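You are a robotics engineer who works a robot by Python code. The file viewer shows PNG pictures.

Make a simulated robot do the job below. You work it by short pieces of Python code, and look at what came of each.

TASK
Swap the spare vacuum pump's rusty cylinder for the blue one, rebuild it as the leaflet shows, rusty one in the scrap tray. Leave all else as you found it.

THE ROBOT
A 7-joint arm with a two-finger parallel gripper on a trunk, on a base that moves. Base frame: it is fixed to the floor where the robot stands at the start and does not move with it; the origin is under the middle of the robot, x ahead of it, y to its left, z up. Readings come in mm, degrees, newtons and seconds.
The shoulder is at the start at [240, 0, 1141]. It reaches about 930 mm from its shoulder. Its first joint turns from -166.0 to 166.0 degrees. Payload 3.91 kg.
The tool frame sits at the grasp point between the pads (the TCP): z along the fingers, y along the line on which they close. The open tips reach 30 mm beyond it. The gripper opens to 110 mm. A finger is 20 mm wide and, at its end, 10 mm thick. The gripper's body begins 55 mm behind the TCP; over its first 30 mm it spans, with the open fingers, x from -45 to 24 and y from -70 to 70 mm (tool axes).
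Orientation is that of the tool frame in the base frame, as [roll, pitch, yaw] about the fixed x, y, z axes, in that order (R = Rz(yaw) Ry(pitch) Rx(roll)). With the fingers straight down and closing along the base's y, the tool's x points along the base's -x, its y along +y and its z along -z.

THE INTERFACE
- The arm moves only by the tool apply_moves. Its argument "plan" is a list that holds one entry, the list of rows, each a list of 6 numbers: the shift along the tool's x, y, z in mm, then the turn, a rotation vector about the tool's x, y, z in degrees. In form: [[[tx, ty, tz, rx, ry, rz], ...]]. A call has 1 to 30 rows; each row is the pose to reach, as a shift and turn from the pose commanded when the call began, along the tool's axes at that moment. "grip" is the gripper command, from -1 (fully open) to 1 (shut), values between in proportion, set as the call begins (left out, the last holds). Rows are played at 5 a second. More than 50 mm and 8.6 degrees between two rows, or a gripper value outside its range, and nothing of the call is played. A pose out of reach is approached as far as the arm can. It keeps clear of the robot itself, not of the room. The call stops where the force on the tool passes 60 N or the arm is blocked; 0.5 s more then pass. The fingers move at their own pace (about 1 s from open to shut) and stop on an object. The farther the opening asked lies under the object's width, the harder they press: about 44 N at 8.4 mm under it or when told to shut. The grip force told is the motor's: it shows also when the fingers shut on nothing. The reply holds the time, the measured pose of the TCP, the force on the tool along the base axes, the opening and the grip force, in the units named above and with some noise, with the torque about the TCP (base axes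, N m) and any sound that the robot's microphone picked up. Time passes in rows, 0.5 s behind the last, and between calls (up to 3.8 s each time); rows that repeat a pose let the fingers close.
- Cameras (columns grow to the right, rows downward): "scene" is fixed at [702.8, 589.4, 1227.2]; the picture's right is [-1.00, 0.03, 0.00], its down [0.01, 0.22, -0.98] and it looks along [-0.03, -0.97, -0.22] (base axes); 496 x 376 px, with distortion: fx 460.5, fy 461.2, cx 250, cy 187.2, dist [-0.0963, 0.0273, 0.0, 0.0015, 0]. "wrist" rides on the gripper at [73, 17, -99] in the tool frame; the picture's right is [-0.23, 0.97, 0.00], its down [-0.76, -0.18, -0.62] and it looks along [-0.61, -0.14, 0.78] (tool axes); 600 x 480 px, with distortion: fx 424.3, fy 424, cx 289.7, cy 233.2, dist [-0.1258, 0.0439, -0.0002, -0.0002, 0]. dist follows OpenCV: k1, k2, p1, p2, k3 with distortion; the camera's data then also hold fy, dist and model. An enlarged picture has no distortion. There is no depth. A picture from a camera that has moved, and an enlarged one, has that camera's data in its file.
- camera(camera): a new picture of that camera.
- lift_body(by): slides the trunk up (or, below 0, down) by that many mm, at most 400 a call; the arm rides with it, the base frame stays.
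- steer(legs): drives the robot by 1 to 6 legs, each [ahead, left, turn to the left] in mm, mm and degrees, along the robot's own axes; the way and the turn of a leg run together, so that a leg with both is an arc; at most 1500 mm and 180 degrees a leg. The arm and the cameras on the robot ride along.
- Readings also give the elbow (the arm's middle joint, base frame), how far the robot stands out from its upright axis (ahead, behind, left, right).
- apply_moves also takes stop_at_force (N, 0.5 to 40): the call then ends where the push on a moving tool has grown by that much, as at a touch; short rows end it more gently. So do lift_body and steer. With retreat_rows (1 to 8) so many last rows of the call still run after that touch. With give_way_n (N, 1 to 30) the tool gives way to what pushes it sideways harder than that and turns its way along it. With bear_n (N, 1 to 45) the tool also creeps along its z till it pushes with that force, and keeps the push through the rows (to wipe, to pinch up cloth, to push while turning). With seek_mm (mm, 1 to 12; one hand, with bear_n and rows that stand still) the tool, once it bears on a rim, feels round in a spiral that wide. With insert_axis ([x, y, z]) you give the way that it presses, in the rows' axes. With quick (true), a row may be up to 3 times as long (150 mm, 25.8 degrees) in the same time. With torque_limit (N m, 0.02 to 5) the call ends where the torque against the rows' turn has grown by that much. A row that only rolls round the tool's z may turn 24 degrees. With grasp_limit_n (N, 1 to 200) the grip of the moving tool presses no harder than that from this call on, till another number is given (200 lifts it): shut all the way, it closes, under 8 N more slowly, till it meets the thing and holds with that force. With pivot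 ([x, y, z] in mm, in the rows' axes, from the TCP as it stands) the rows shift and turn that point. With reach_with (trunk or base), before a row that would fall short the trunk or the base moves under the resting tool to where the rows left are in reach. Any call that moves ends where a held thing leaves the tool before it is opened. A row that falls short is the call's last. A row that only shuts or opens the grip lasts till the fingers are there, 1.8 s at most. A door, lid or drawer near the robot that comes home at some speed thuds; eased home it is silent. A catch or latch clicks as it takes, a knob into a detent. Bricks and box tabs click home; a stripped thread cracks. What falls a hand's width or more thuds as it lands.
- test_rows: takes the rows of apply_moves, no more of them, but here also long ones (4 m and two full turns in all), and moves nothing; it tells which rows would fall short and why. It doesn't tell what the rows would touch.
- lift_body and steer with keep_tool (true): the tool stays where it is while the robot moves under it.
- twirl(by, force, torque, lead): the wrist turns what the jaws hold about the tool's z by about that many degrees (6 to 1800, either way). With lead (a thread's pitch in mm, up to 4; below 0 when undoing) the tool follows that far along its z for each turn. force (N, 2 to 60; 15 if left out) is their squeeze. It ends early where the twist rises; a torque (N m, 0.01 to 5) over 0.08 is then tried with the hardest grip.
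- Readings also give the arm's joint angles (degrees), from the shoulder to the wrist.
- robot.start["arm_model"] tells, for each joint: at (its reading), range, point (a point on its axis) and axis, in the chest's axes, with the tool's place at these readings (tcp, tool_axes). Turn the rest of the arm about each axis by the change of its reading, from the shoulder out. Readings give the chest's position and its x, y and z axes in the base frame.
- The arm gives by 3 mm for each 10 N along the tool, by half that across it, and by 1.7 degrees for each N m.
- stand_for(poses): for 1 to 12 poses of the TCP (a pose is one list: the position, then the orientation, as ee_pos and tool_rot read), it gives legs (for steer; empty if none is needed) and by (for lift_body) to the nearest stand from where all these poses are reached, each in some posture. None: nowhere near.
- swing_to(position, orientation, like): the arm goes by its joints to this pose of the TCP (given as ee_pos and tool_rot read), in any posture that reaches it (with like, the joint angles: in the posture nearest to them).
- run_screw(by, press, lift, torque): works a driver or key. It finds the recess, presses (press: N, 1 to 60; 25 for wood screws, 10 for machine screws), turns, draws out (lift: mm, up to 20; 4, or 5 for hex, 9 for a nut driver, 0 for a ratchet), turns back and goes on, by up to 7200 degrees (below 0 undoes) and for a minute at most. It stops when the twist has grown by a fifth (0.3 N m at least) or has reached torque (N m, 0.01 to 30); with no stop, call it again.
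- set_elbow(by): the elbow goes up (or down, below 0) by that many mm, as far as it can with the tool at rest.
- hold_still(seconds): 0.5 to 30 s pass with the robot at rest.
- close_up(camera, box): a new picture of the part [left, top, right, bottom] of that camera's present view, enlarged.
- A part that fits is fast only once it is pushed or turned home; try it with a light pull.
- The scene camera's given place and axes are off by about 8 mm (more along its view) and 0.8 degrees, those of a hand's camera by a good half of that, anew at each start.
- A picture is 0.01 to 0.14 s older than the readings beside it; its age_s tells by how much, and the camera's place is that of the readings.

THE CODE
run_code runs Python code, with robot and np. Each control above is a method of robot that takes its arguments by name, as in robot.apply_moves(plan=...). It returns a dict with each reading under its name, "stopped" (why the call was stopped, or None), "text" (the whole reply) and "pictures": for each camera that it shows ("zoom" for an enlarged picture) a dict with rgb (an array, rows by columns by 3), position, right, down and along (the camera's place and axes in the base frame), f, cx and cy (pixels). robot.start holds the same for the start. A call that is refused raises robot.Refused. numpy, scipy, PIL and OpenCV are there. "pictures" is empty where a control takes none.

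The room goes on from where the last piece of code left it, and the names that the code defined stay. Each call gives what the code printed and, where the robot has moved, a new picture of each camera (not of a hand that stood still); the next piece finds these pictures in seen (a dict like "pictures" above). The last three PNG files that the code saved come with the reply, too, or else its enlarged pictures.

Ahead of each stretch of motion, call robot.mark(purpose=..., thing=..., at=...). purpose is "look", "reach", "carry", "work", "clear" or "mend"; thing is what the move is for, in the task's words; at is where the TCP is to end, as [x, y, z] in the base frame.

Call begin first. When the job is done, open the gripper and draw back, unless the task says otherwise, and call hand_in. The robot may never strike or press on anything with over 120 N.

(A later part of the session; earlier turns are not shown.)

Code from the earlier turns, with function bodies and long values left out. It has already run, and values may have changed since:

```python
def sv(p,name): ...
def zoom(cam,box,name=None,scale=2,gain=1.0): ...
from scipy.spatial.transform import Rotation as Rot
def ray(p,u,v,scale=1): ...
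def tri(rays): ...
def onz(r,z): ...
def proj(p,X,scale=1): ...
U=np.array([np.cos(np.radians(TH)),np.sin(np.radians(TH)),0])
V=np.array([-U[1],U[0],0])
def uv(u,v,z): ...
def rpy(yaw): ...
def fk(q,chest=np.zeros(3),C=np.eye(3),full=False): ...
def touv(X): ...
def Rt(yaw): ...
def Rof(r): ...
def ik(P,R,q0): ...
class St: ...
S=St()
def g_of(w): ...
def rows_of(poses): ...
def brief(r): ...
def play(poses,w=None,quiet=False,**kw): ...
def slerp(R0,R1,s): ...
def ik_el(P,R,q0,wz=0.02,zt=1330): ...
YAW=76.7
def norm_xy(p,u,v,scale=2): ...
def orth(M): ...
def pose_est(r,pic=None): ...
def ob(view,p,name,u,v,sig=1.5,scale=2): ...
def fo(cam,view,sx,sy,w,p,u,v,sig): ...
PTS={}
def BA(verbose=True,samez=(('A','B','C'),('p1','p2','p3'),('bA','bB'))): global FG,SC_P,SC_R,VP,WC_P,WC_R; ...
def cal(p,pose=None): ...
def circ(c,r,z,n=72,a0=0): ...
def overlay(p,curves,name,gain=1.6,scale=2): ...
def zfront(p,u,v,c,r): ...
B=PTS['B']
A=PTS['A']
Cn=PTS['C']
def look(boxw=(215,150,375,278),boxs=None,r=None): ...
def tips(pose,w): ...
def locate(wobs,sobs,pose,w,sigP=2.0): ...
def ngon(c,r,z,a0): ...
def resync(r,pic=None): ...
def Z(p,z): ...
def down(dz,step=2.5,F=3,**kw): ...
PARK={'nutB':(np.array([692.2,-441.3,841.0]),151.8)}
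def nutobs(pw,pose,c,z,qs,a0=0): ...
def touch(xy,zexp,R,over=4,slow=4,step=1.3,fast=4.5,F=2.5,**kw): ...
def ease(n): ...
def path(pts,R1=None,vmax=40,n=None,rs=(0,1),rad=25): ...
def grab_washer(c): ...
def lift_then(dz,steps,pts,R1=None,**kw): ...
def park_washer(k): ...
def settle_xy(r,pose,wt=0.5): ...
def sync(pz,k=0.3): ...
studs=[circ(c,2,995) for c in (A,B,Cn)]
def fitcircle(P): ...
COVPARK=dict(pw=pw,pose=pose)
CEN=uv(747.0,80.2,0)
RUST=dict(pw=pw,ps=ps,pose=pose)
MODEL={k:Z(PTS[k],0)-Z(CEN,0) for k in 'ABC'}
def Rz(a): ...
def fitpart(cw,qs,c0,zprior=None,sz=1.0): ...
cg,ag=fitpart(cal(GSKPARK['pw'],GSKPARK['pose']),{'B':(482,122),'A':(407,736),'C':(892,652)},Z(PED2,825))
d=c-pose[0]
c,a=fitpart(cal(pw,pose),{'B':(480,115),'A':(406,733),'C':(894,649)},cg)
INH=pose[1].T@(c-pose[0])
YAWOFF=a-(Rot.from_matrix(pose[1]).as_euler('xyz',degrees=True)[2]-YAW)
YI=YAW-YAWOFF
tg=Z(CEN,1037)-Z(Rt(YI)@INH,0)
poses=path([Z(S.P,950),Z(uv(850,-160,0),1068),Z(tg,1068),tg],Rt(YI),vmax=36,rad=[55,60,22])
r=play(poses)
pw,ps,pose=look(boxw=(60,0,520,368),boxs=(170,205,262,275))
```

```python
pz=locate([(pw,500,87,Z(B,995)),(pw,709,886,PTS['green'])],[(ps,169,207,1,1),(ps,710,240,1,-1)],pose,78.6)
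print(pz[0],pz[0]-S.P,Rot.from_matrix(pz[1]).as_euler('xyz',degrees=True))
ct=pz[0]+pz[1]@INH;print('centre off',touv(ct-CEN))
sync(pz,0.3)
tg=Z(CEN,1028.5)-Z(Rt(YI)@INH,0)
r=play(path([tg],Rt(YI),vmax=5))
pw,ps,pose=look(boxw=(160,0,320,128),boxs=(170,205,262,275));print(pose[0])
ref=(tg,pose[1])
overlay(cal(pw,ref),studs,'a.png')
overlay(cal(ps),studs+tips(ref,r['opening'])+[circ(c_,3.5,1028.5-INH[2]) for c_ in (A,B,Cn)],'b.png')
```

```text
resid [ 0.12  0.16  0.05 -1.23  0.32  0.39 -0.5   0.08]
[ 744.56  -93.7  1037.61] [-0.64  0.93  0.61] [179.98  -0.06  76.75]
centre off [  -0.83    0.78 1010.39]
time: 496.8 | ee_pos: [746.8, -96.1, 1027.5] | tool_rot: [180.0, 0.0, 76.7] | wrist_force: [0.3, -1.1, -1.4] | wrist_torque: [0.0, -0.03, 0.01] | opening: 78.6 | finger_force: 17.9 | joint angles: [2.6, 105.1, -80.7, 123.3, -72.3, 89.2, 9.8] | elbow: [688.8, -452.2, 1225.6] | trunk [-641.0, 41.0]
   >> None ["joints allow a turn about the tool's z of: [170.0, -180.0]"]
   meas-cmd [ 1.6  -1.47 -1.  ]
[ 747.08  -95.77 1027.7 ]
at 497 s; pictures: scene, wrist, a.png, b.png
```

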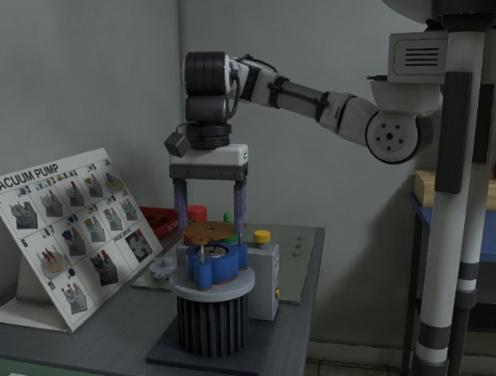

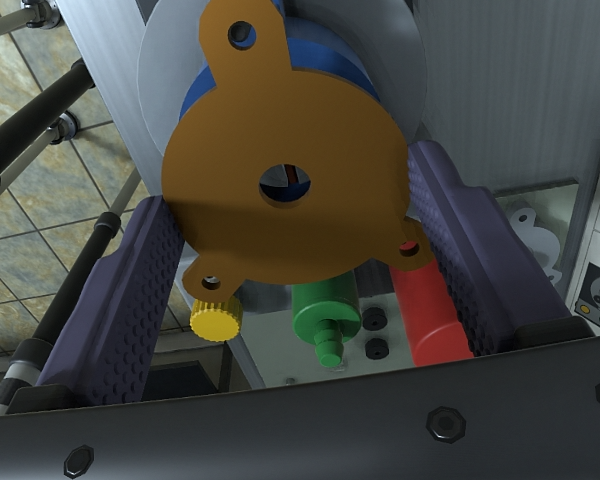

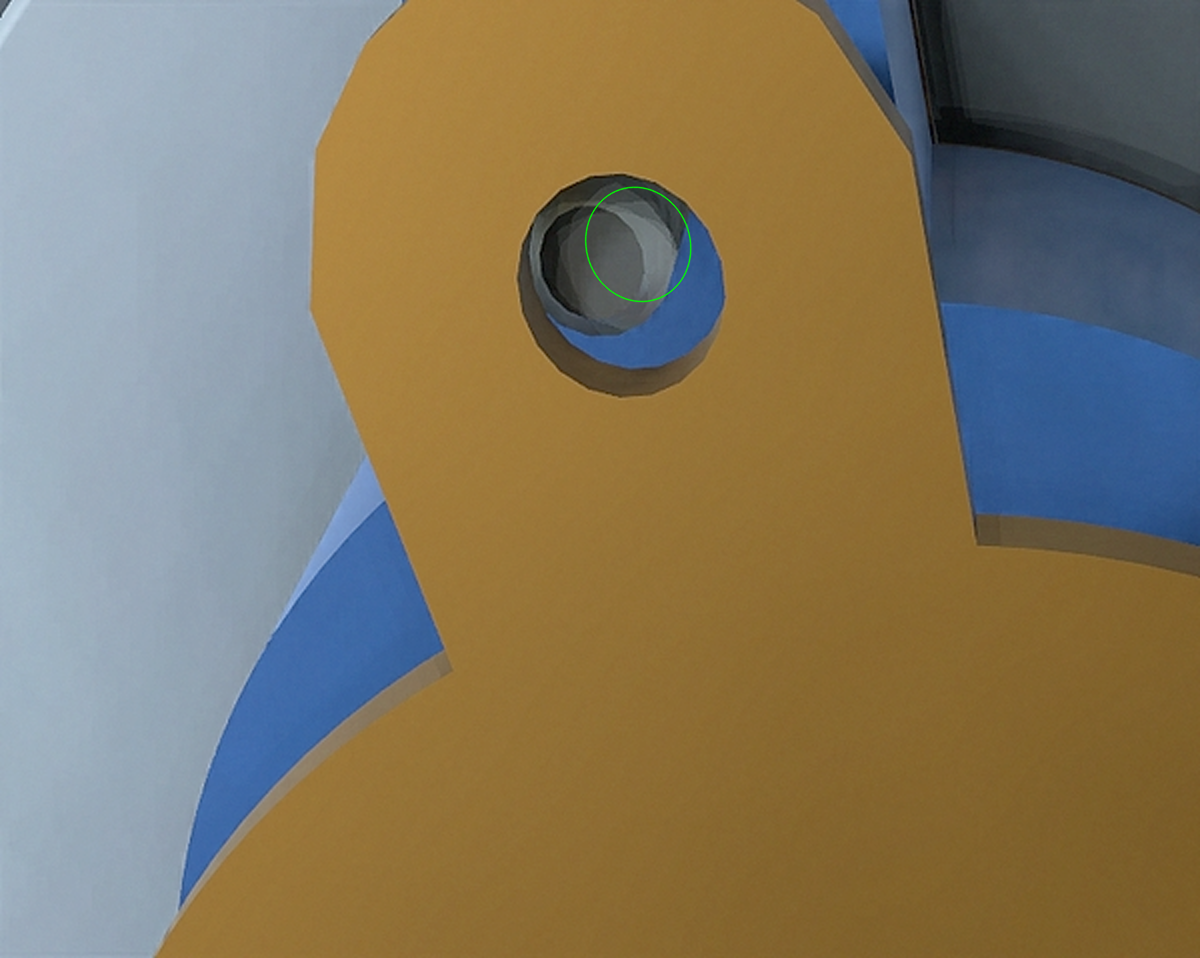

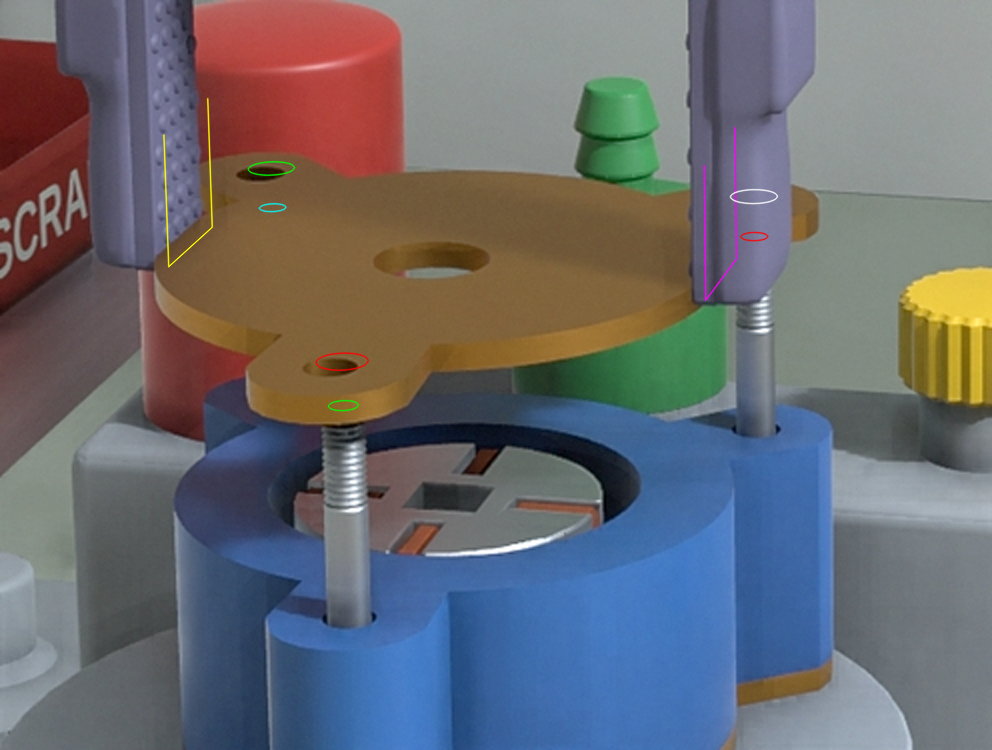

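```python
pz=locate([(pw,593,264,Z(B,995))],[(ps,156,268,1,1),(ps,694,303,1,-1)],pose,78.6)
ct=pz[0]+pz[1]@INH;off=Z(ct-CEN,0);print('centre off',touv(ct-CEN))
r=play([(S.P-0.4*off,S.R),(S.P-0.7*off,S.R),(S.P-0.7*off,S.R)])
pw,ps,pose=look(boxw=(160,0,320,128),boxs=(170,205,262,275));print(pose[0])
ref=(Z(tg,1028),pose[1])
overlay(cal(pw,ref),studs,'a.png')
overlay(cal(ps),studs+tips(ref,r['opening'])+[circ(c_,3.5,1028-INH[2]) for c_ in (A,B,Cn)],'b.png')
```

```text
resid [ 0.1  -0.08  0.22  0.38 -0.54 -0.28]
centre off [   1.77    0.17 1000.78]
time: 497.6 | ee_pos: [744.8, -94.3, 1028.5] | tool_rot: [180.0, 0.0, 76.7] | wrist_force: [0.0, -0.3, -2.1] | wrist_torque: [0.02, 0.01, -0.01] | opening: 78.6 | finger_force: 16.6 | joint angles: [2.5, 105.3, -80.6, 123.4, -72.1, 89.2, 10.1] | elbow: [694.2, -451.2, 1226.6] | trunk [-641.0, 41.0]
   >> None ["joints allow a turn about the tool's z of: [170.0, -180.0]"]
   meas-cmd [0.84 0.16 0.  ]
[ 745.13  -94.22 1027.95]
at 498 s; pictures: scene, wrist, a.png, b.png
```

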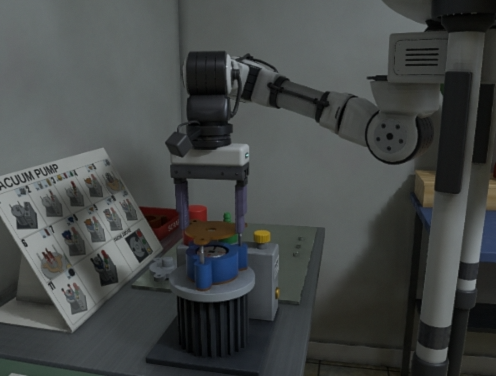

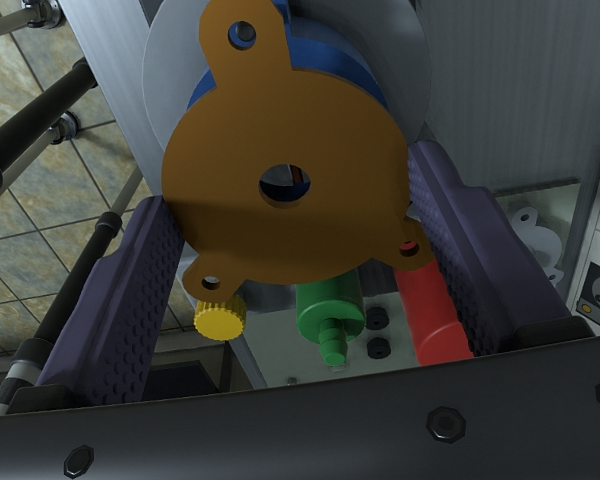

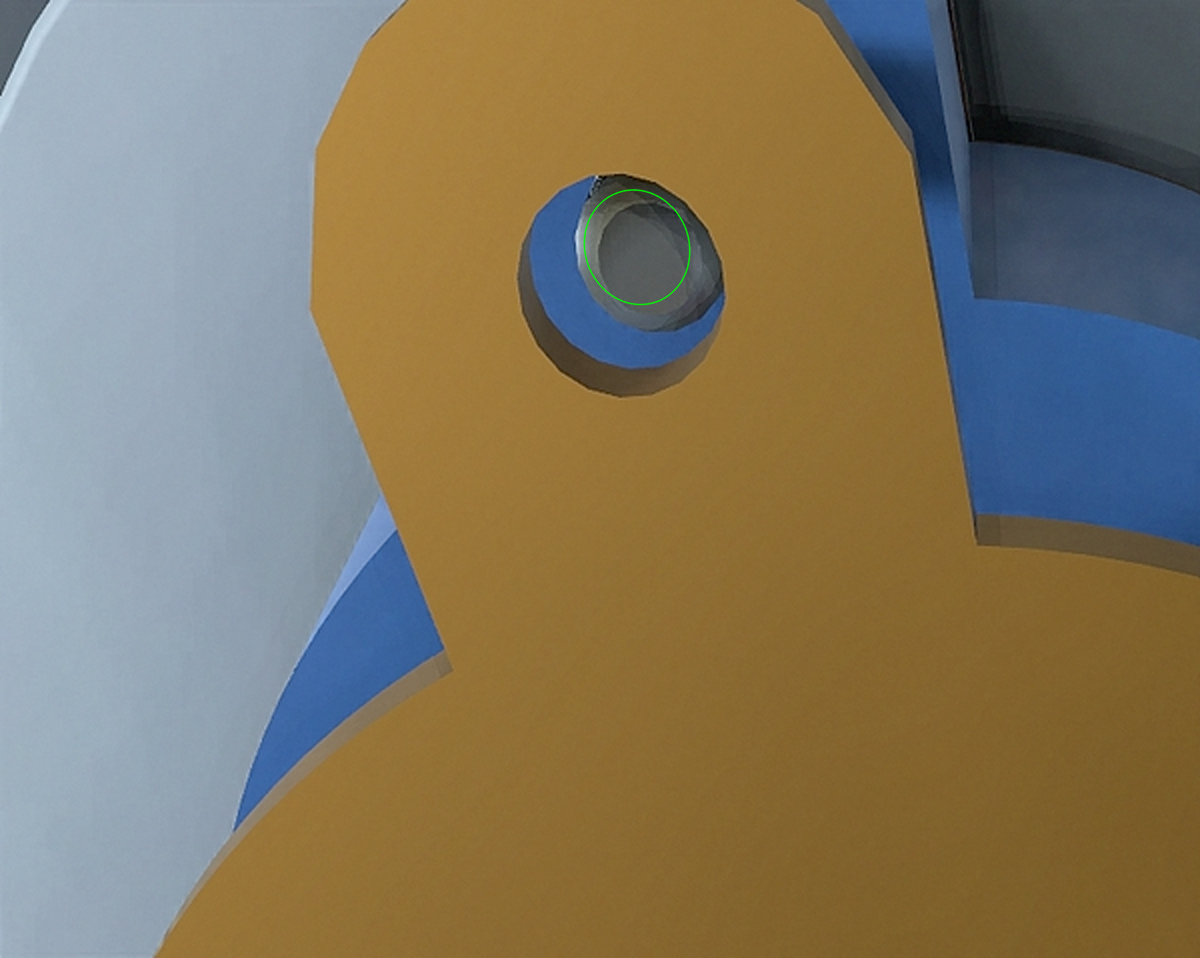

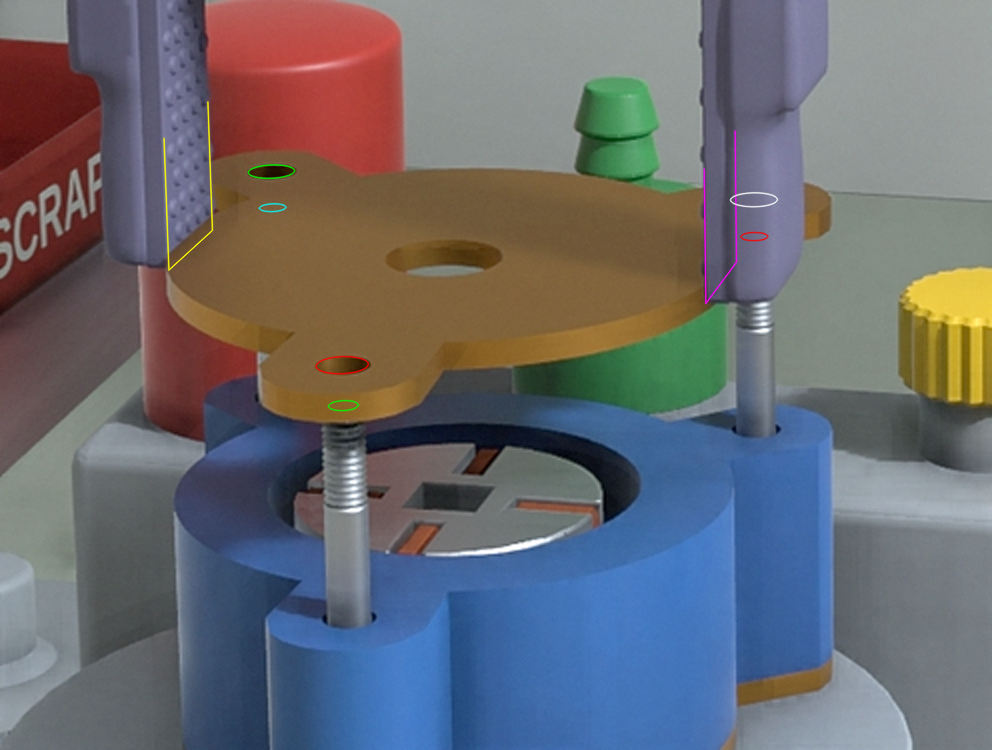

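```python
S.P=Z(tg+0.3*V-0.2*U,1028.3)
zs=list(np.linspace(1028.3,1022,6)[1:])+list(np.linspace(1022,1000,7)[1:])+list(np.linspace(1000,992,8)[1:])
r=play([(Z(tg+0.1*V-0.1*U,z),S.R) for z in zs],stop_at_force=3)
if r['stopped']: S.P=Z(S.P,r['ee_pos'][2])
pw,ps,pose=look(boxw=(60,0,520,368),boxs=(170,215,262,285));print(pose[0])
overlay(cal(pw,pose),studs,'a.png')
overlay(cal(ps),studs+[circ(CEN,41,968.4)],'b.png')
```

```text
time: 500.1 | ee_pos: [744.7, -96.3, 1012.8] | tool_rot: [180.0, 0.0, 76.7] | wrist_force: [0.3, 0.7, -0.8] | wrist_torque: [0.04, 0.01, 0.02] | opening: 78.6 | finger_force: 16.6 | joint angles: [2.6, 104.3, -82.5, 124.2, -74.0, 88.0, 10.3] | elbow: [694.4, -454.6, 1221.3] | trunk [-643.0, 40.0]
   >> stopped in row 10: the force on the tool changed by as much as was asked; the commanded pose now lies on the row's line, as far along as the tool got ["joints allow a turn about the tool's z of: [170.0, -180.0]", "stopped in row 10: the force on the tool changed by as much as was asked; the commanded pose now lies on the row's line, as far along as the tool got"]
   meas-cmd [-0.42 -1.79 20.8 ]
[ 744.63  -96.37 1012.25]
at 500 s; pictures: scene, wrist, a.png, b.png
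```

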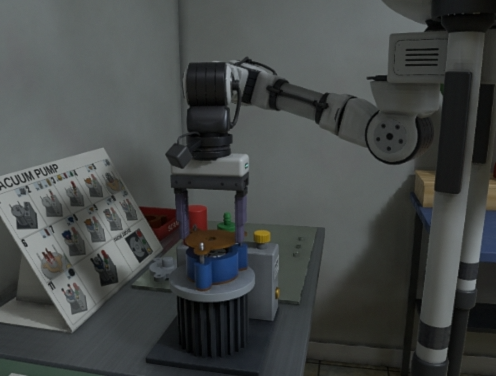

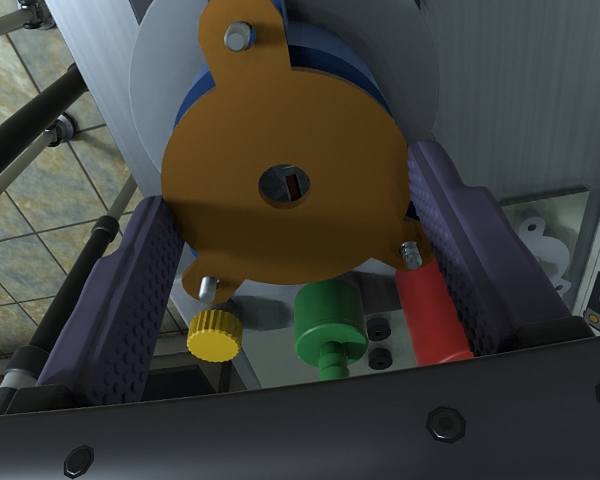

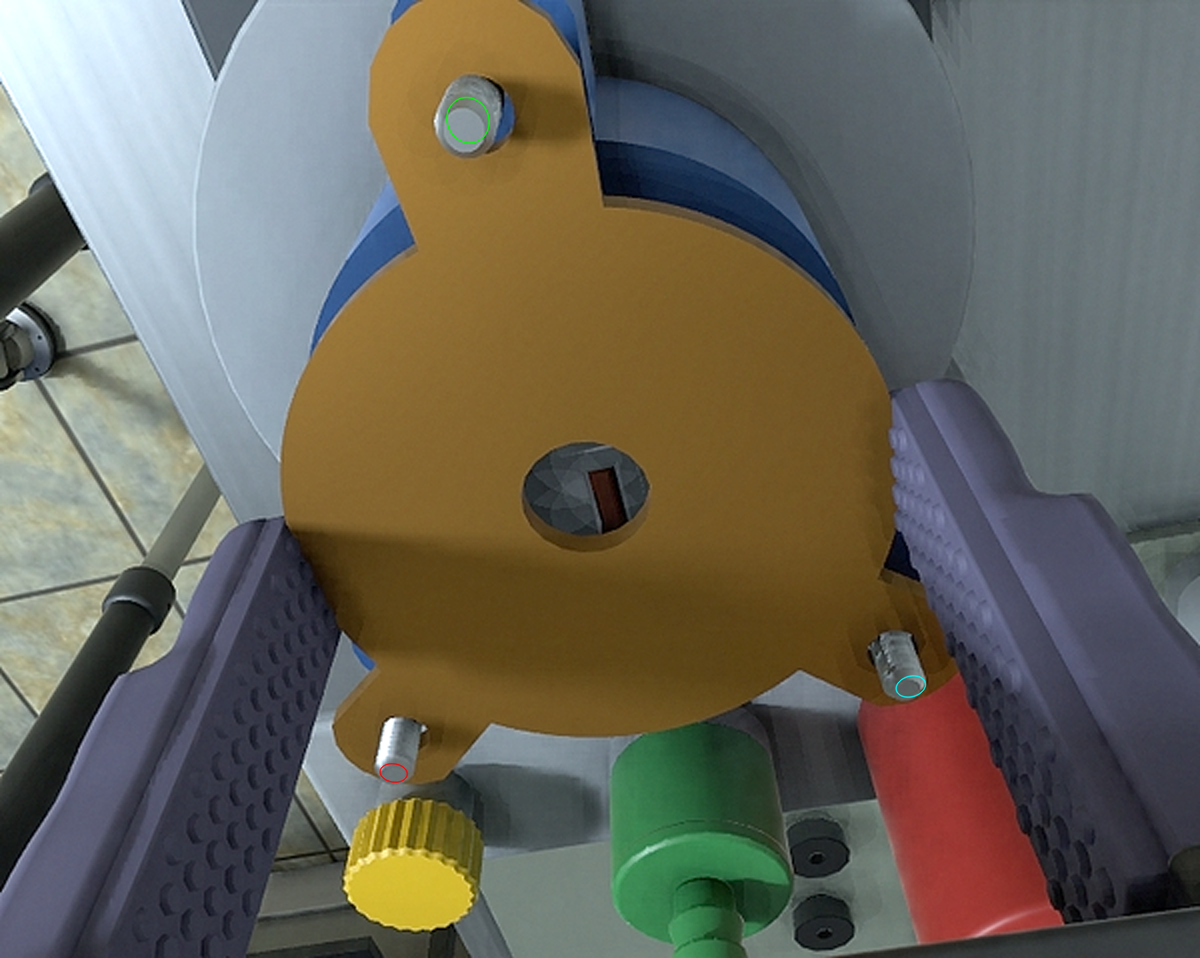

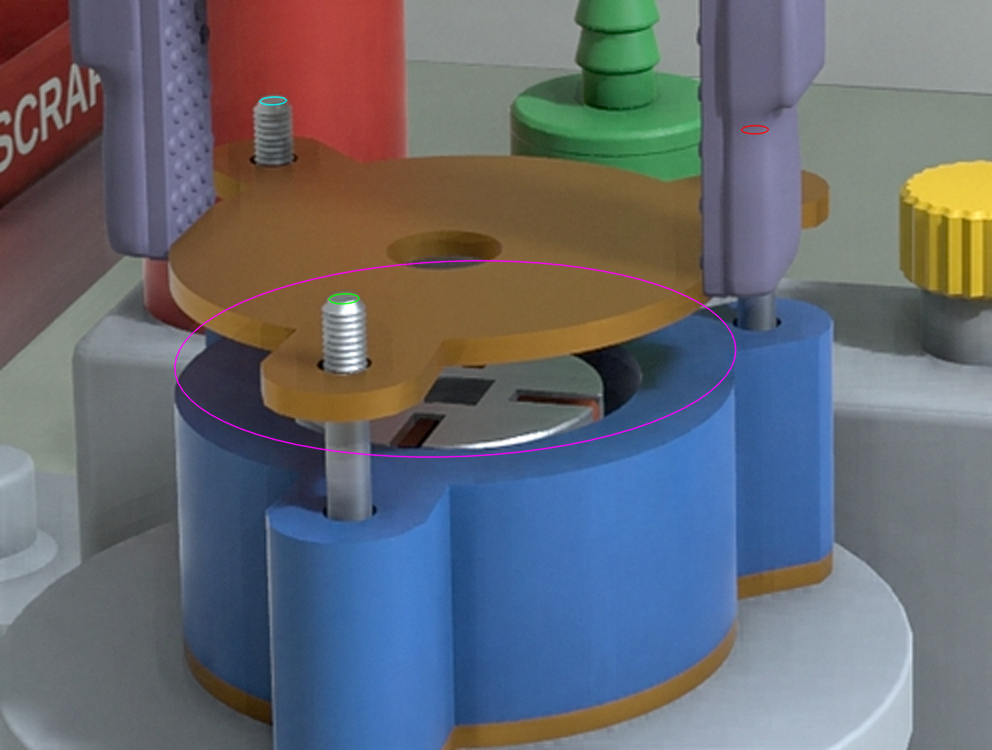

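```python
P0=Z(S.P,1012.5);S.P=P0.copy()
zs=[1012.0,1010.5,1008,1005,1002,999.5,998,996.8,995.6,994.4,993.2,992]
r=play([(Z(P0+0.7*V-0.15*U,z),S.R) for z in zs],stop_at_force=4.5)
if r['stopped']: S.P=Z(S.P,r['ee_pos'][2])
pw,ps,pose=look(boxw=(60,0,520,368),boxs=(170,215,262,285));print(pose[0])
overlay(cal(pw,pose),studs,'a.png')
overlay(cal(ps),studs+[circ(CEN,41,968.4)],'b.png')
```

```text
time: 501.1 | ee_pos: [746.9, -95.7, 1012.1] | tool_rot: [180.0, 0.0, 76.7] | wrist_force: [-0.6, -0.3, -1.8] | wrist_torque: [0.0, -0.02, -0.02] | opening: 78.6 | finger_force: 16.8 | joint angles: [2.5, 104.3, -82.6, 124.1, -74.0, 88.0, 10.3] | elbow: [692.8, -454.2, 1220.5] | trunk [-643.0, 40.0]
   >> stopped in row 3: the force on the tool changed by as much as was asked; the commanded pose now lies on the row's line, as far along as the tool got ["joints allow a turn about the tool's z of: [170.0, -180.0]", "stopped in row 3: the force on the tool changed by as much as was asked; the commanded pose now lies on the row's line, as far along as the tool got"]
   meas-cmd [ 1.76 -1.91 20.1 ]
[ 746.83  -95.37 1012.45]
at 501 s; pictures: scene, wrist, a.png, b.png
```

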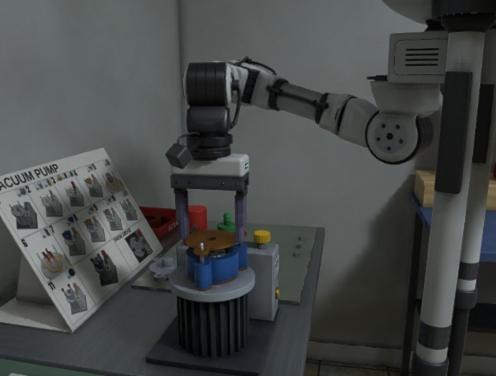

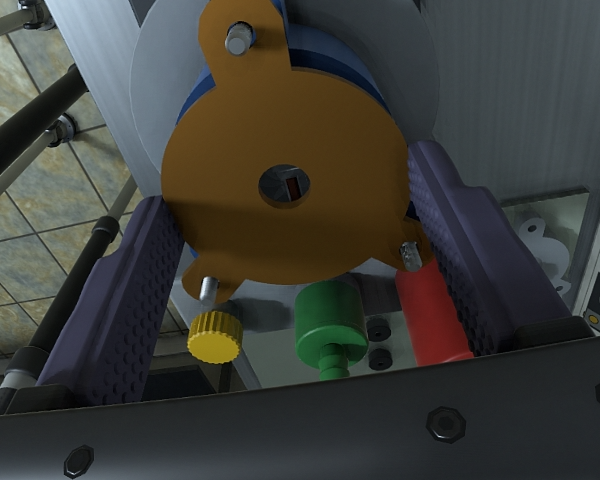

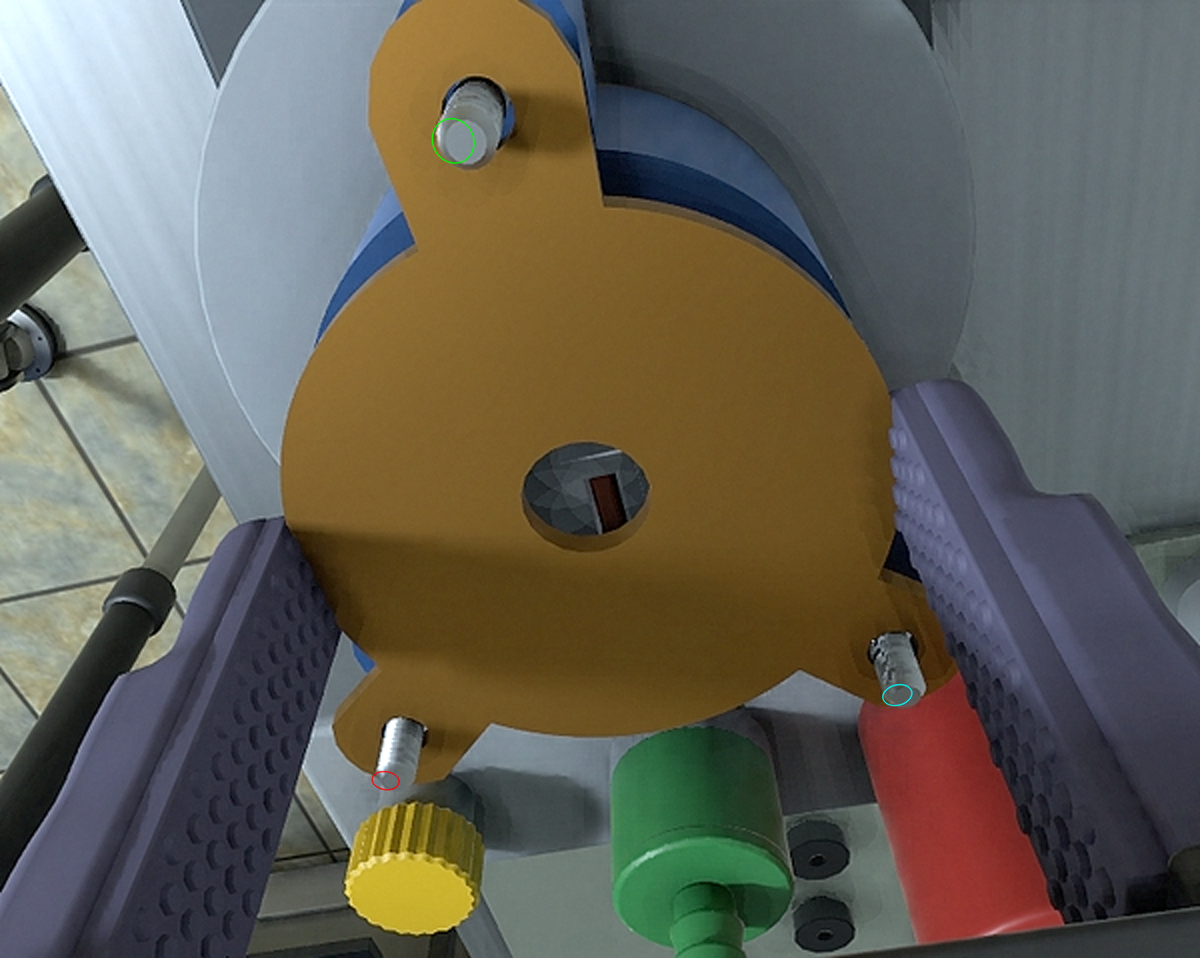

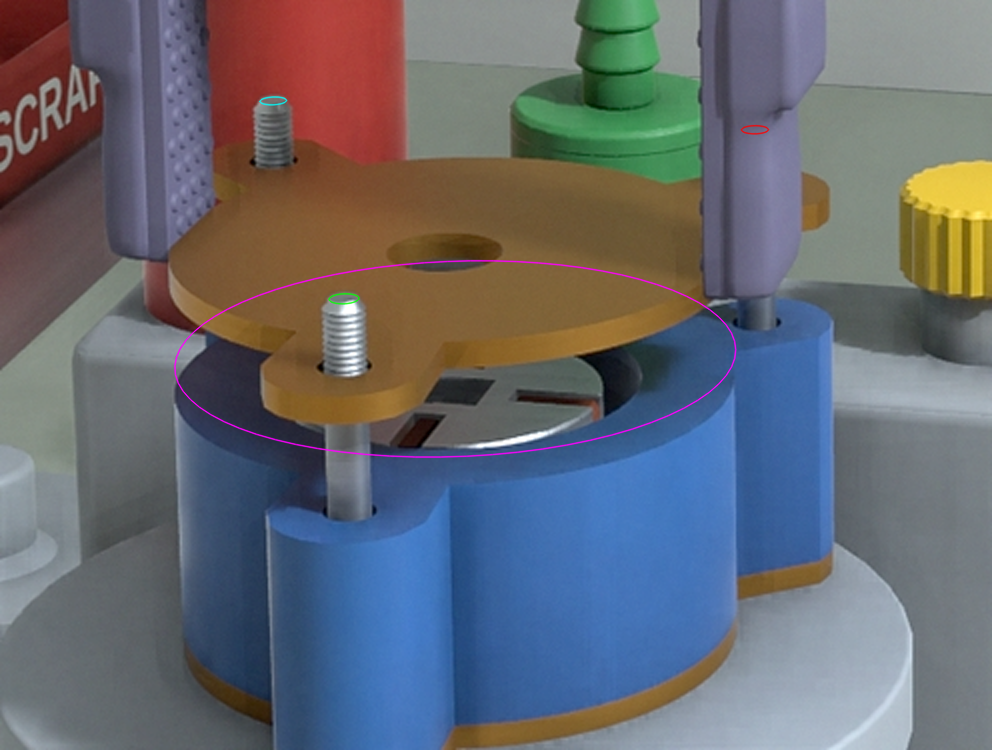

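```python
pa=zoom('wrist',[195,0,295,80],'a.png',gain=1.8)
pb=zoom('wrist',[160,245,260,325],'b.png',gain=2.2)
pc=zoom('wrist',[360,210,460,290],'c.png',gain=2.6)
```

```text
at 501 s; pictures: a.png, b.png, c.png
```

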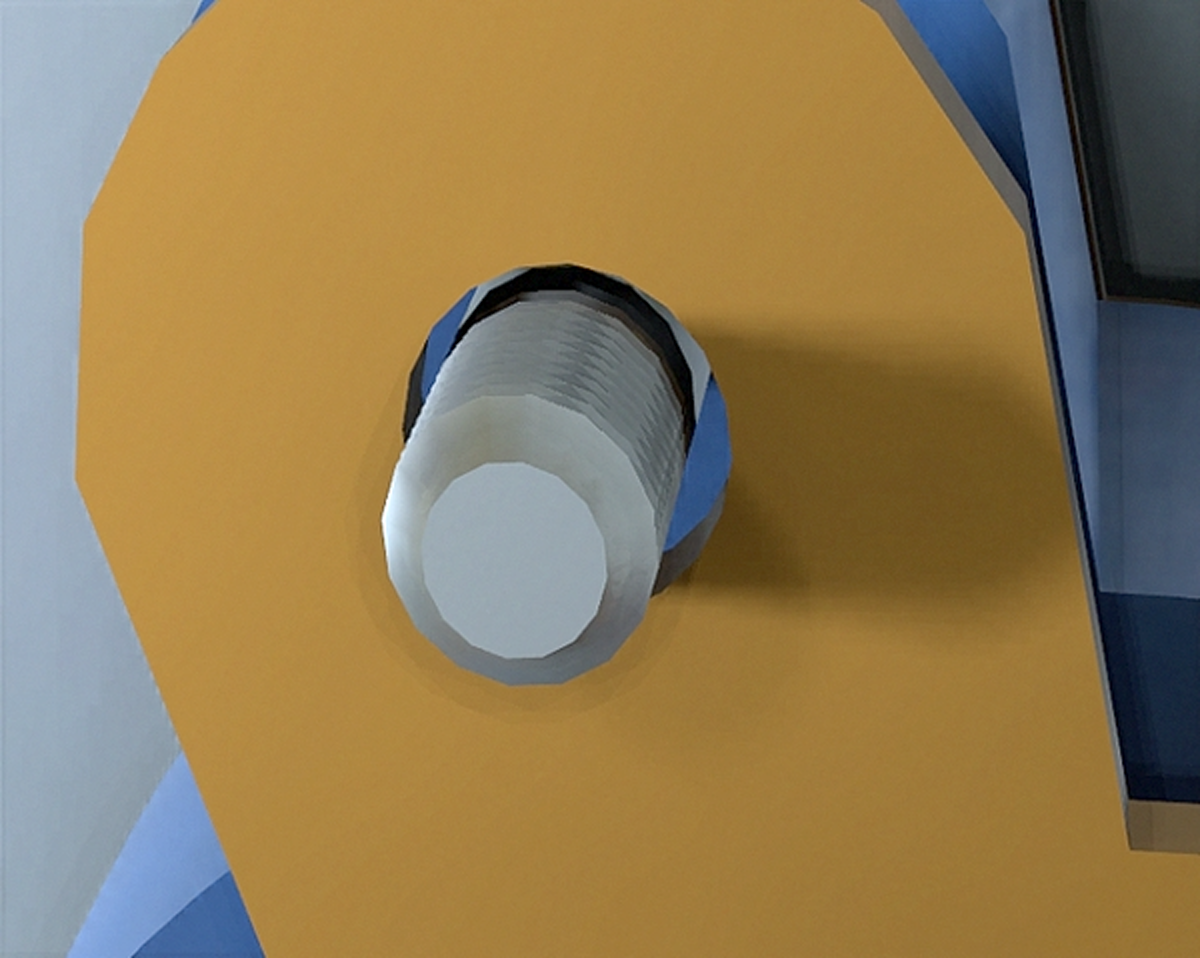

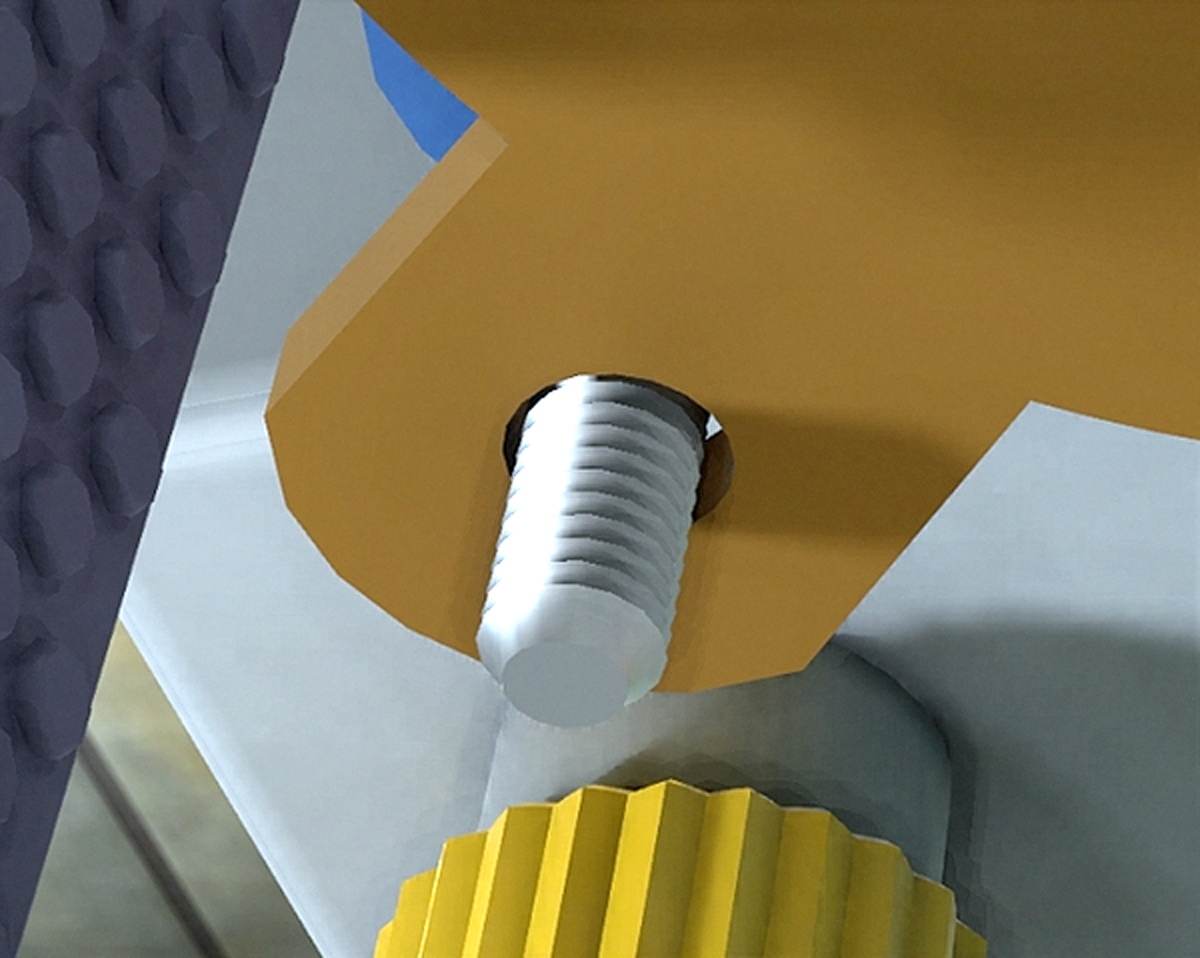

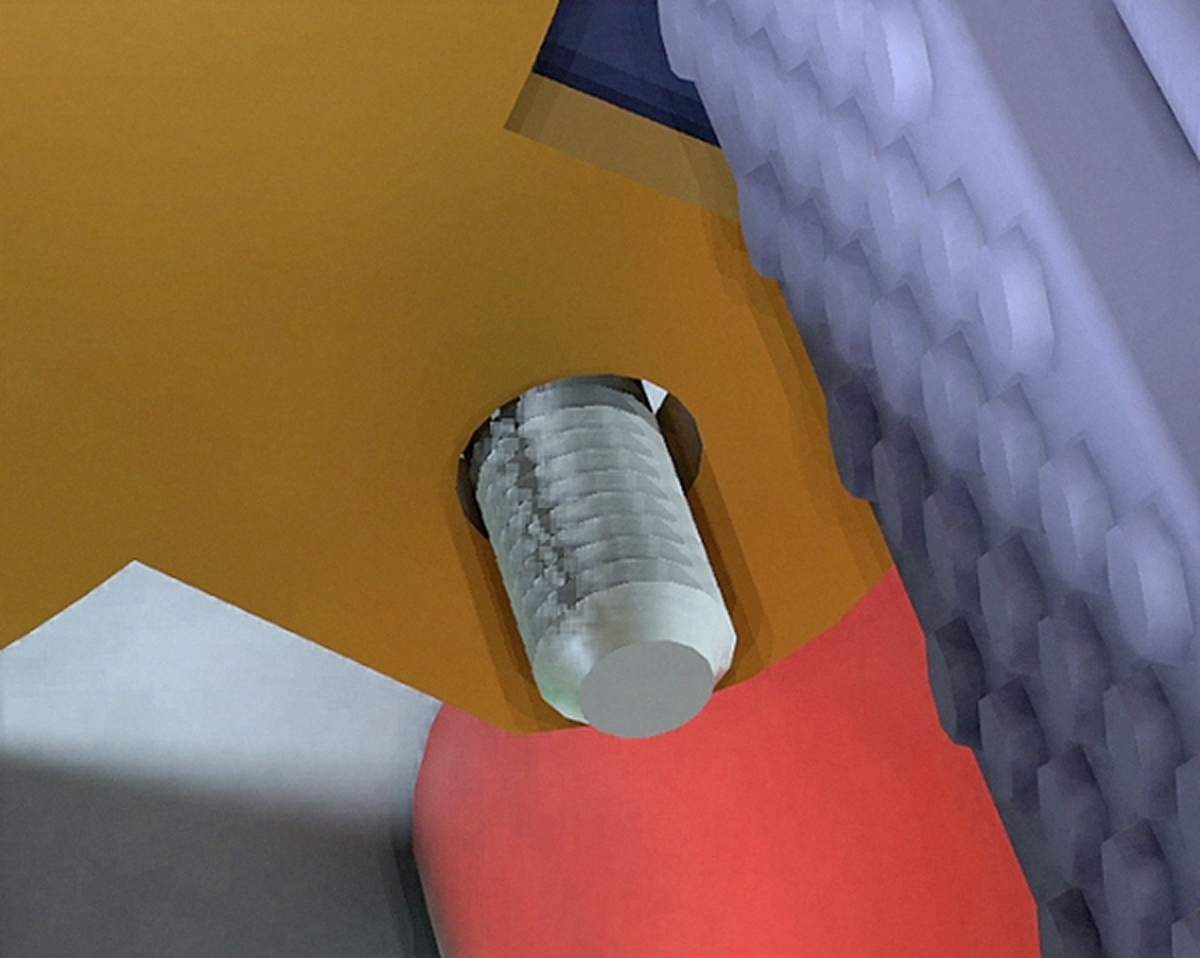

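```python
pz=locate([(pa,515,560,Z(B,995)),(pb,565,684,Z(A,995)),(pc,647,690,Z(Cn,995))],[(ps,168,259,1,1),(ps,707,298,1,-1)],pose,78.6)
print(pz[0],Rot.from_matrix(pz[1]).as_euler('xyz',degrees=True))
zt=pz[0][2]-27.2
for p_,q,X in [(pa,(567,434),B),(pb,(618,457),A),(pc,(579,460),Cn)]: print(touv(onz(ray(cal(p_,pz),*q,2),zt)-X))
print('step height',zfront(cal(RUST['ps2']),372,510,B,3.0))
```

```text
resid [ 0.62  0.42 -0.26 -0.26 -0.57 -1.49  0.77  2.95 -1.65  1.29]
[ 745.67  -94.65 1012.31] [-179.98   -0.12   76.69]
[  0.3    0.24 -13.41]
[  0.27  -0.06 -13.39]
[  0.3    0.24 -13.39]
step height 980.6912984183695
at 501 s; pictures: none, as the robot has not moved
```

```python
P0=pz[0].copy();S.P=P0.copy()
P1=P0-0.45*U-0.15*V
zs=[1011.3,1009,1006,1003,1000,998,996.8,995.6,994.4,993.2,992]
r=play([(Z(P1,z),S.R) for z in zs],stop_at_force=6)
if r['stopped']: S.P=Z(S.P,r['ee_pos'][2])
pw,ps,pose=look(boxw=(60,0,520,368),boxs=(170,215,262,285));print(pose[0])
overlay(cal(pw,pose),studs,'a.png')
overlay(cal(ps),studs+[circ(CEN,41,968.4)],'b.png')
```

```text
time: 504.0 | ee_pos: [745.7, -96.2, 995.9] | tool_rot: [180.0, 0.0, 76.7] | wrist_force: [-0.3, 0.6, 0.8] | wrist_torque: [-0.04, -0.07, 0.01] | opening: 78.6 | finger_force: 17.0 | joint angles: [2.2, 103.4, -84.8, 124.8, -76.1, 86.6, 10.8] | elbow: [697.6, -453.3, 1212.7] | trunk [-643.0, 40.0]
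   >> stopped in row 11: the force on the tool changed by as much as was asked; the commanded pose now lies on the row's line, as far along as the tool got ["joints allow a turn about the tool's z of: [160.0, -180.0]", "stopped in row 11: the force on the tool changed by as much as was asked; the commanded pose now lies on the row's line, as far along as the tool got"]
   meas-cmd [ 0.51 -1.51  3.9 ]
[745.68 -94.92 995.6 ]
at 504 s; pictures: scene, wrist, a.png, b.png
```

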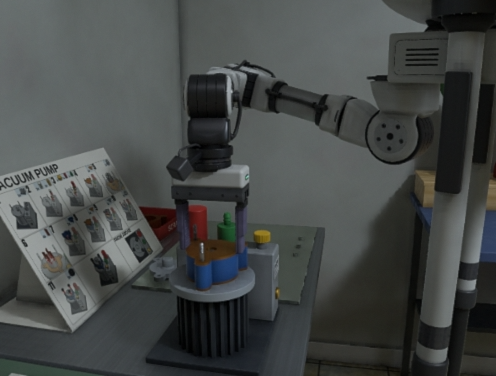

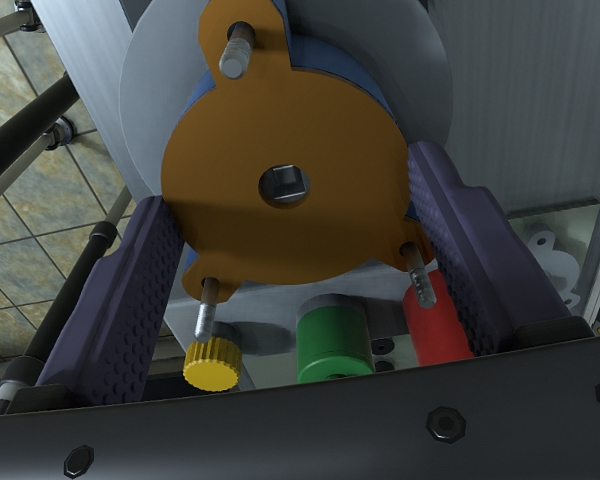

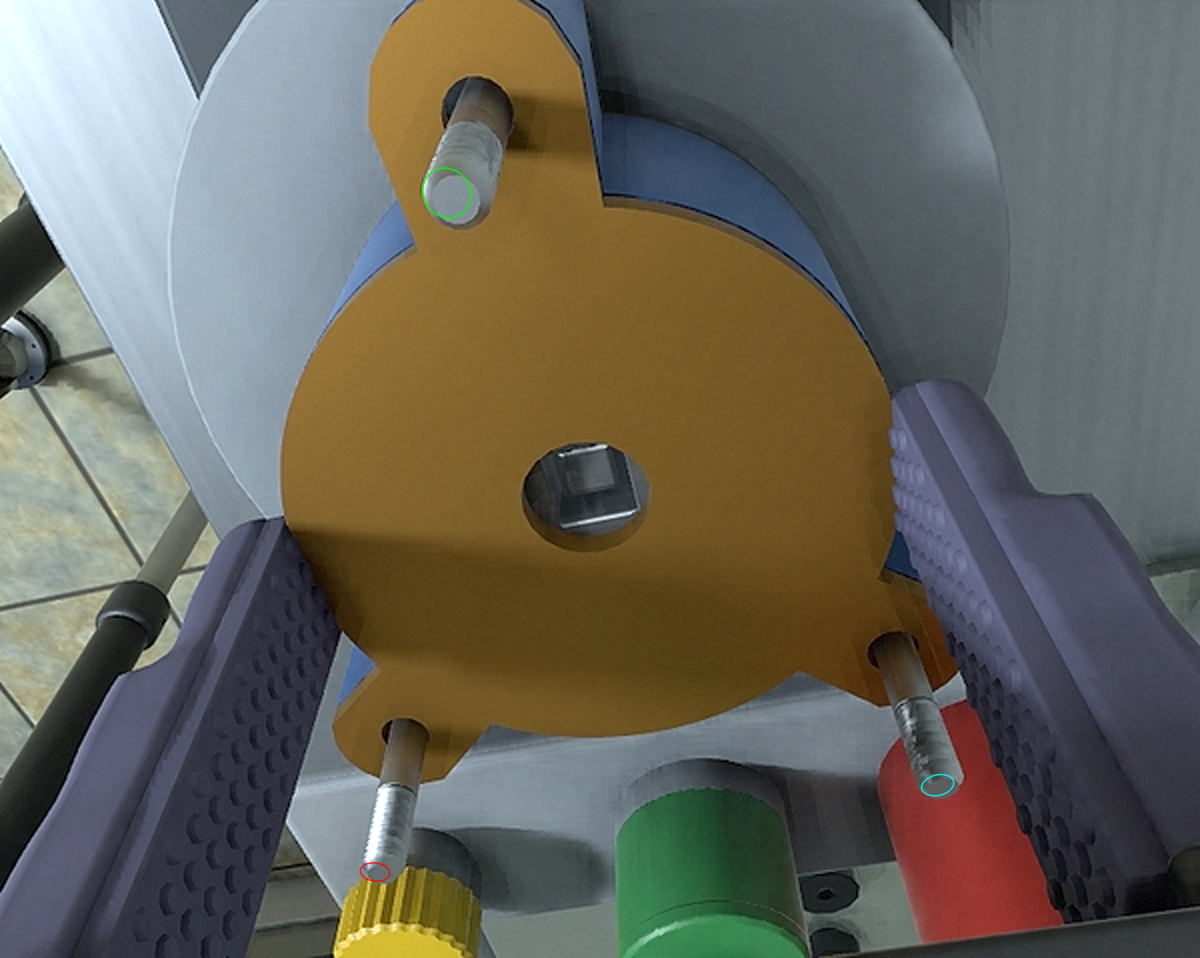

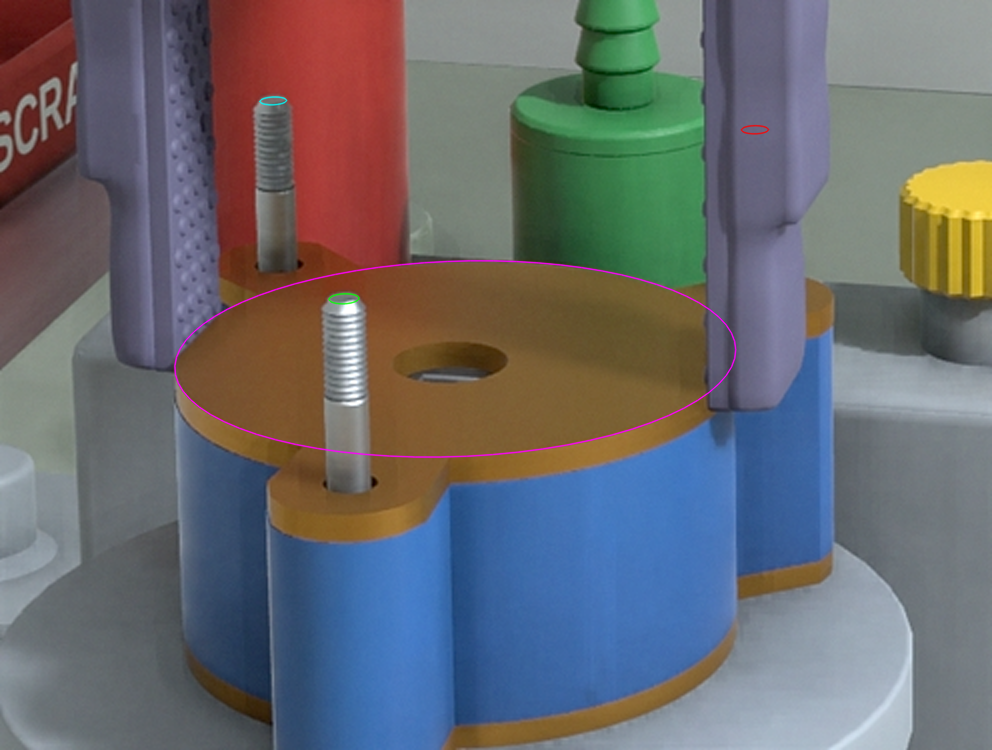

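```python
S.P=Z(0.5*(S.P+pose[0]),995.6)
robot.mark(purpose='clear',thing='upper gasket',at=[float(x) for x in Z(S.P,1040)])
r=play([(S.P,S.R)],w=90,quiet=True)
r=play([(S.P+[0,0,dz],S.R) for dz in (6,20,38)],quiet=True)
cp=PARK['cover'][0]
robot.mark(purpose='reach',thing='pump cover (knob)',at=[float(x) for x in cp])
poses=path([Z(S.P,1062),Z(uv(900,-125,0),1062),Z(cp,960),Z(cp,890)],Rt(76.8),vmax=40,rad=[25,55,40])
print(len(poses));r=play(poses,w=36)
pw,ps,pose=look(boxw=(110,0,470,288),boxs=(135,215,217,277));print(pose[0])
cw=cal(COVPARK['pw'],COVPARK['pose'])
zc=COVPARK['pose'][0][2]-33.8
hB=onz(ray(cw,466,178,2),zc);print(touv(hB),touv(COVPARK['pose'][0]))
overlay(cal(pw,pose),[circ(hB,3.5,zc),circ(hB-47.5*V,12,zc+18.5)],'a.png',gain=2)
ps=zoom('scene',[172,215,256,279],'b.png',gain=1.6)
```

```text
15
time: 509.0 | ee_pos: [858.0, -351.2, 890.9] | tool_rot: [-179.8, 0.0, 76.9] | wrist_force: [-0.5, -0.6, -0.1] | wrist_torque: [0.0, -0.01, -0.02] | opening: 37.5 | finger_force: 0.0 | joint angles: [29.9, 88.8, -93.5, 109.8, -92.0, 87.3, -32.2] | elbow: [580.9, -580.2, 1114.9] | trunk [-643.0, 40.0]
   >> None ["joints allow a turn about the tool's z of: [210.0, -140.0]"]
   meas-cmd [-1.06  0.62  0.9 ]
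[ 858.18 -350.73  889.93]
[917.1  -97.15 830.34] [ 917.34 -144.87  864.14]
at 509 s; pictures: scene, wrist, a.png, b.png
```

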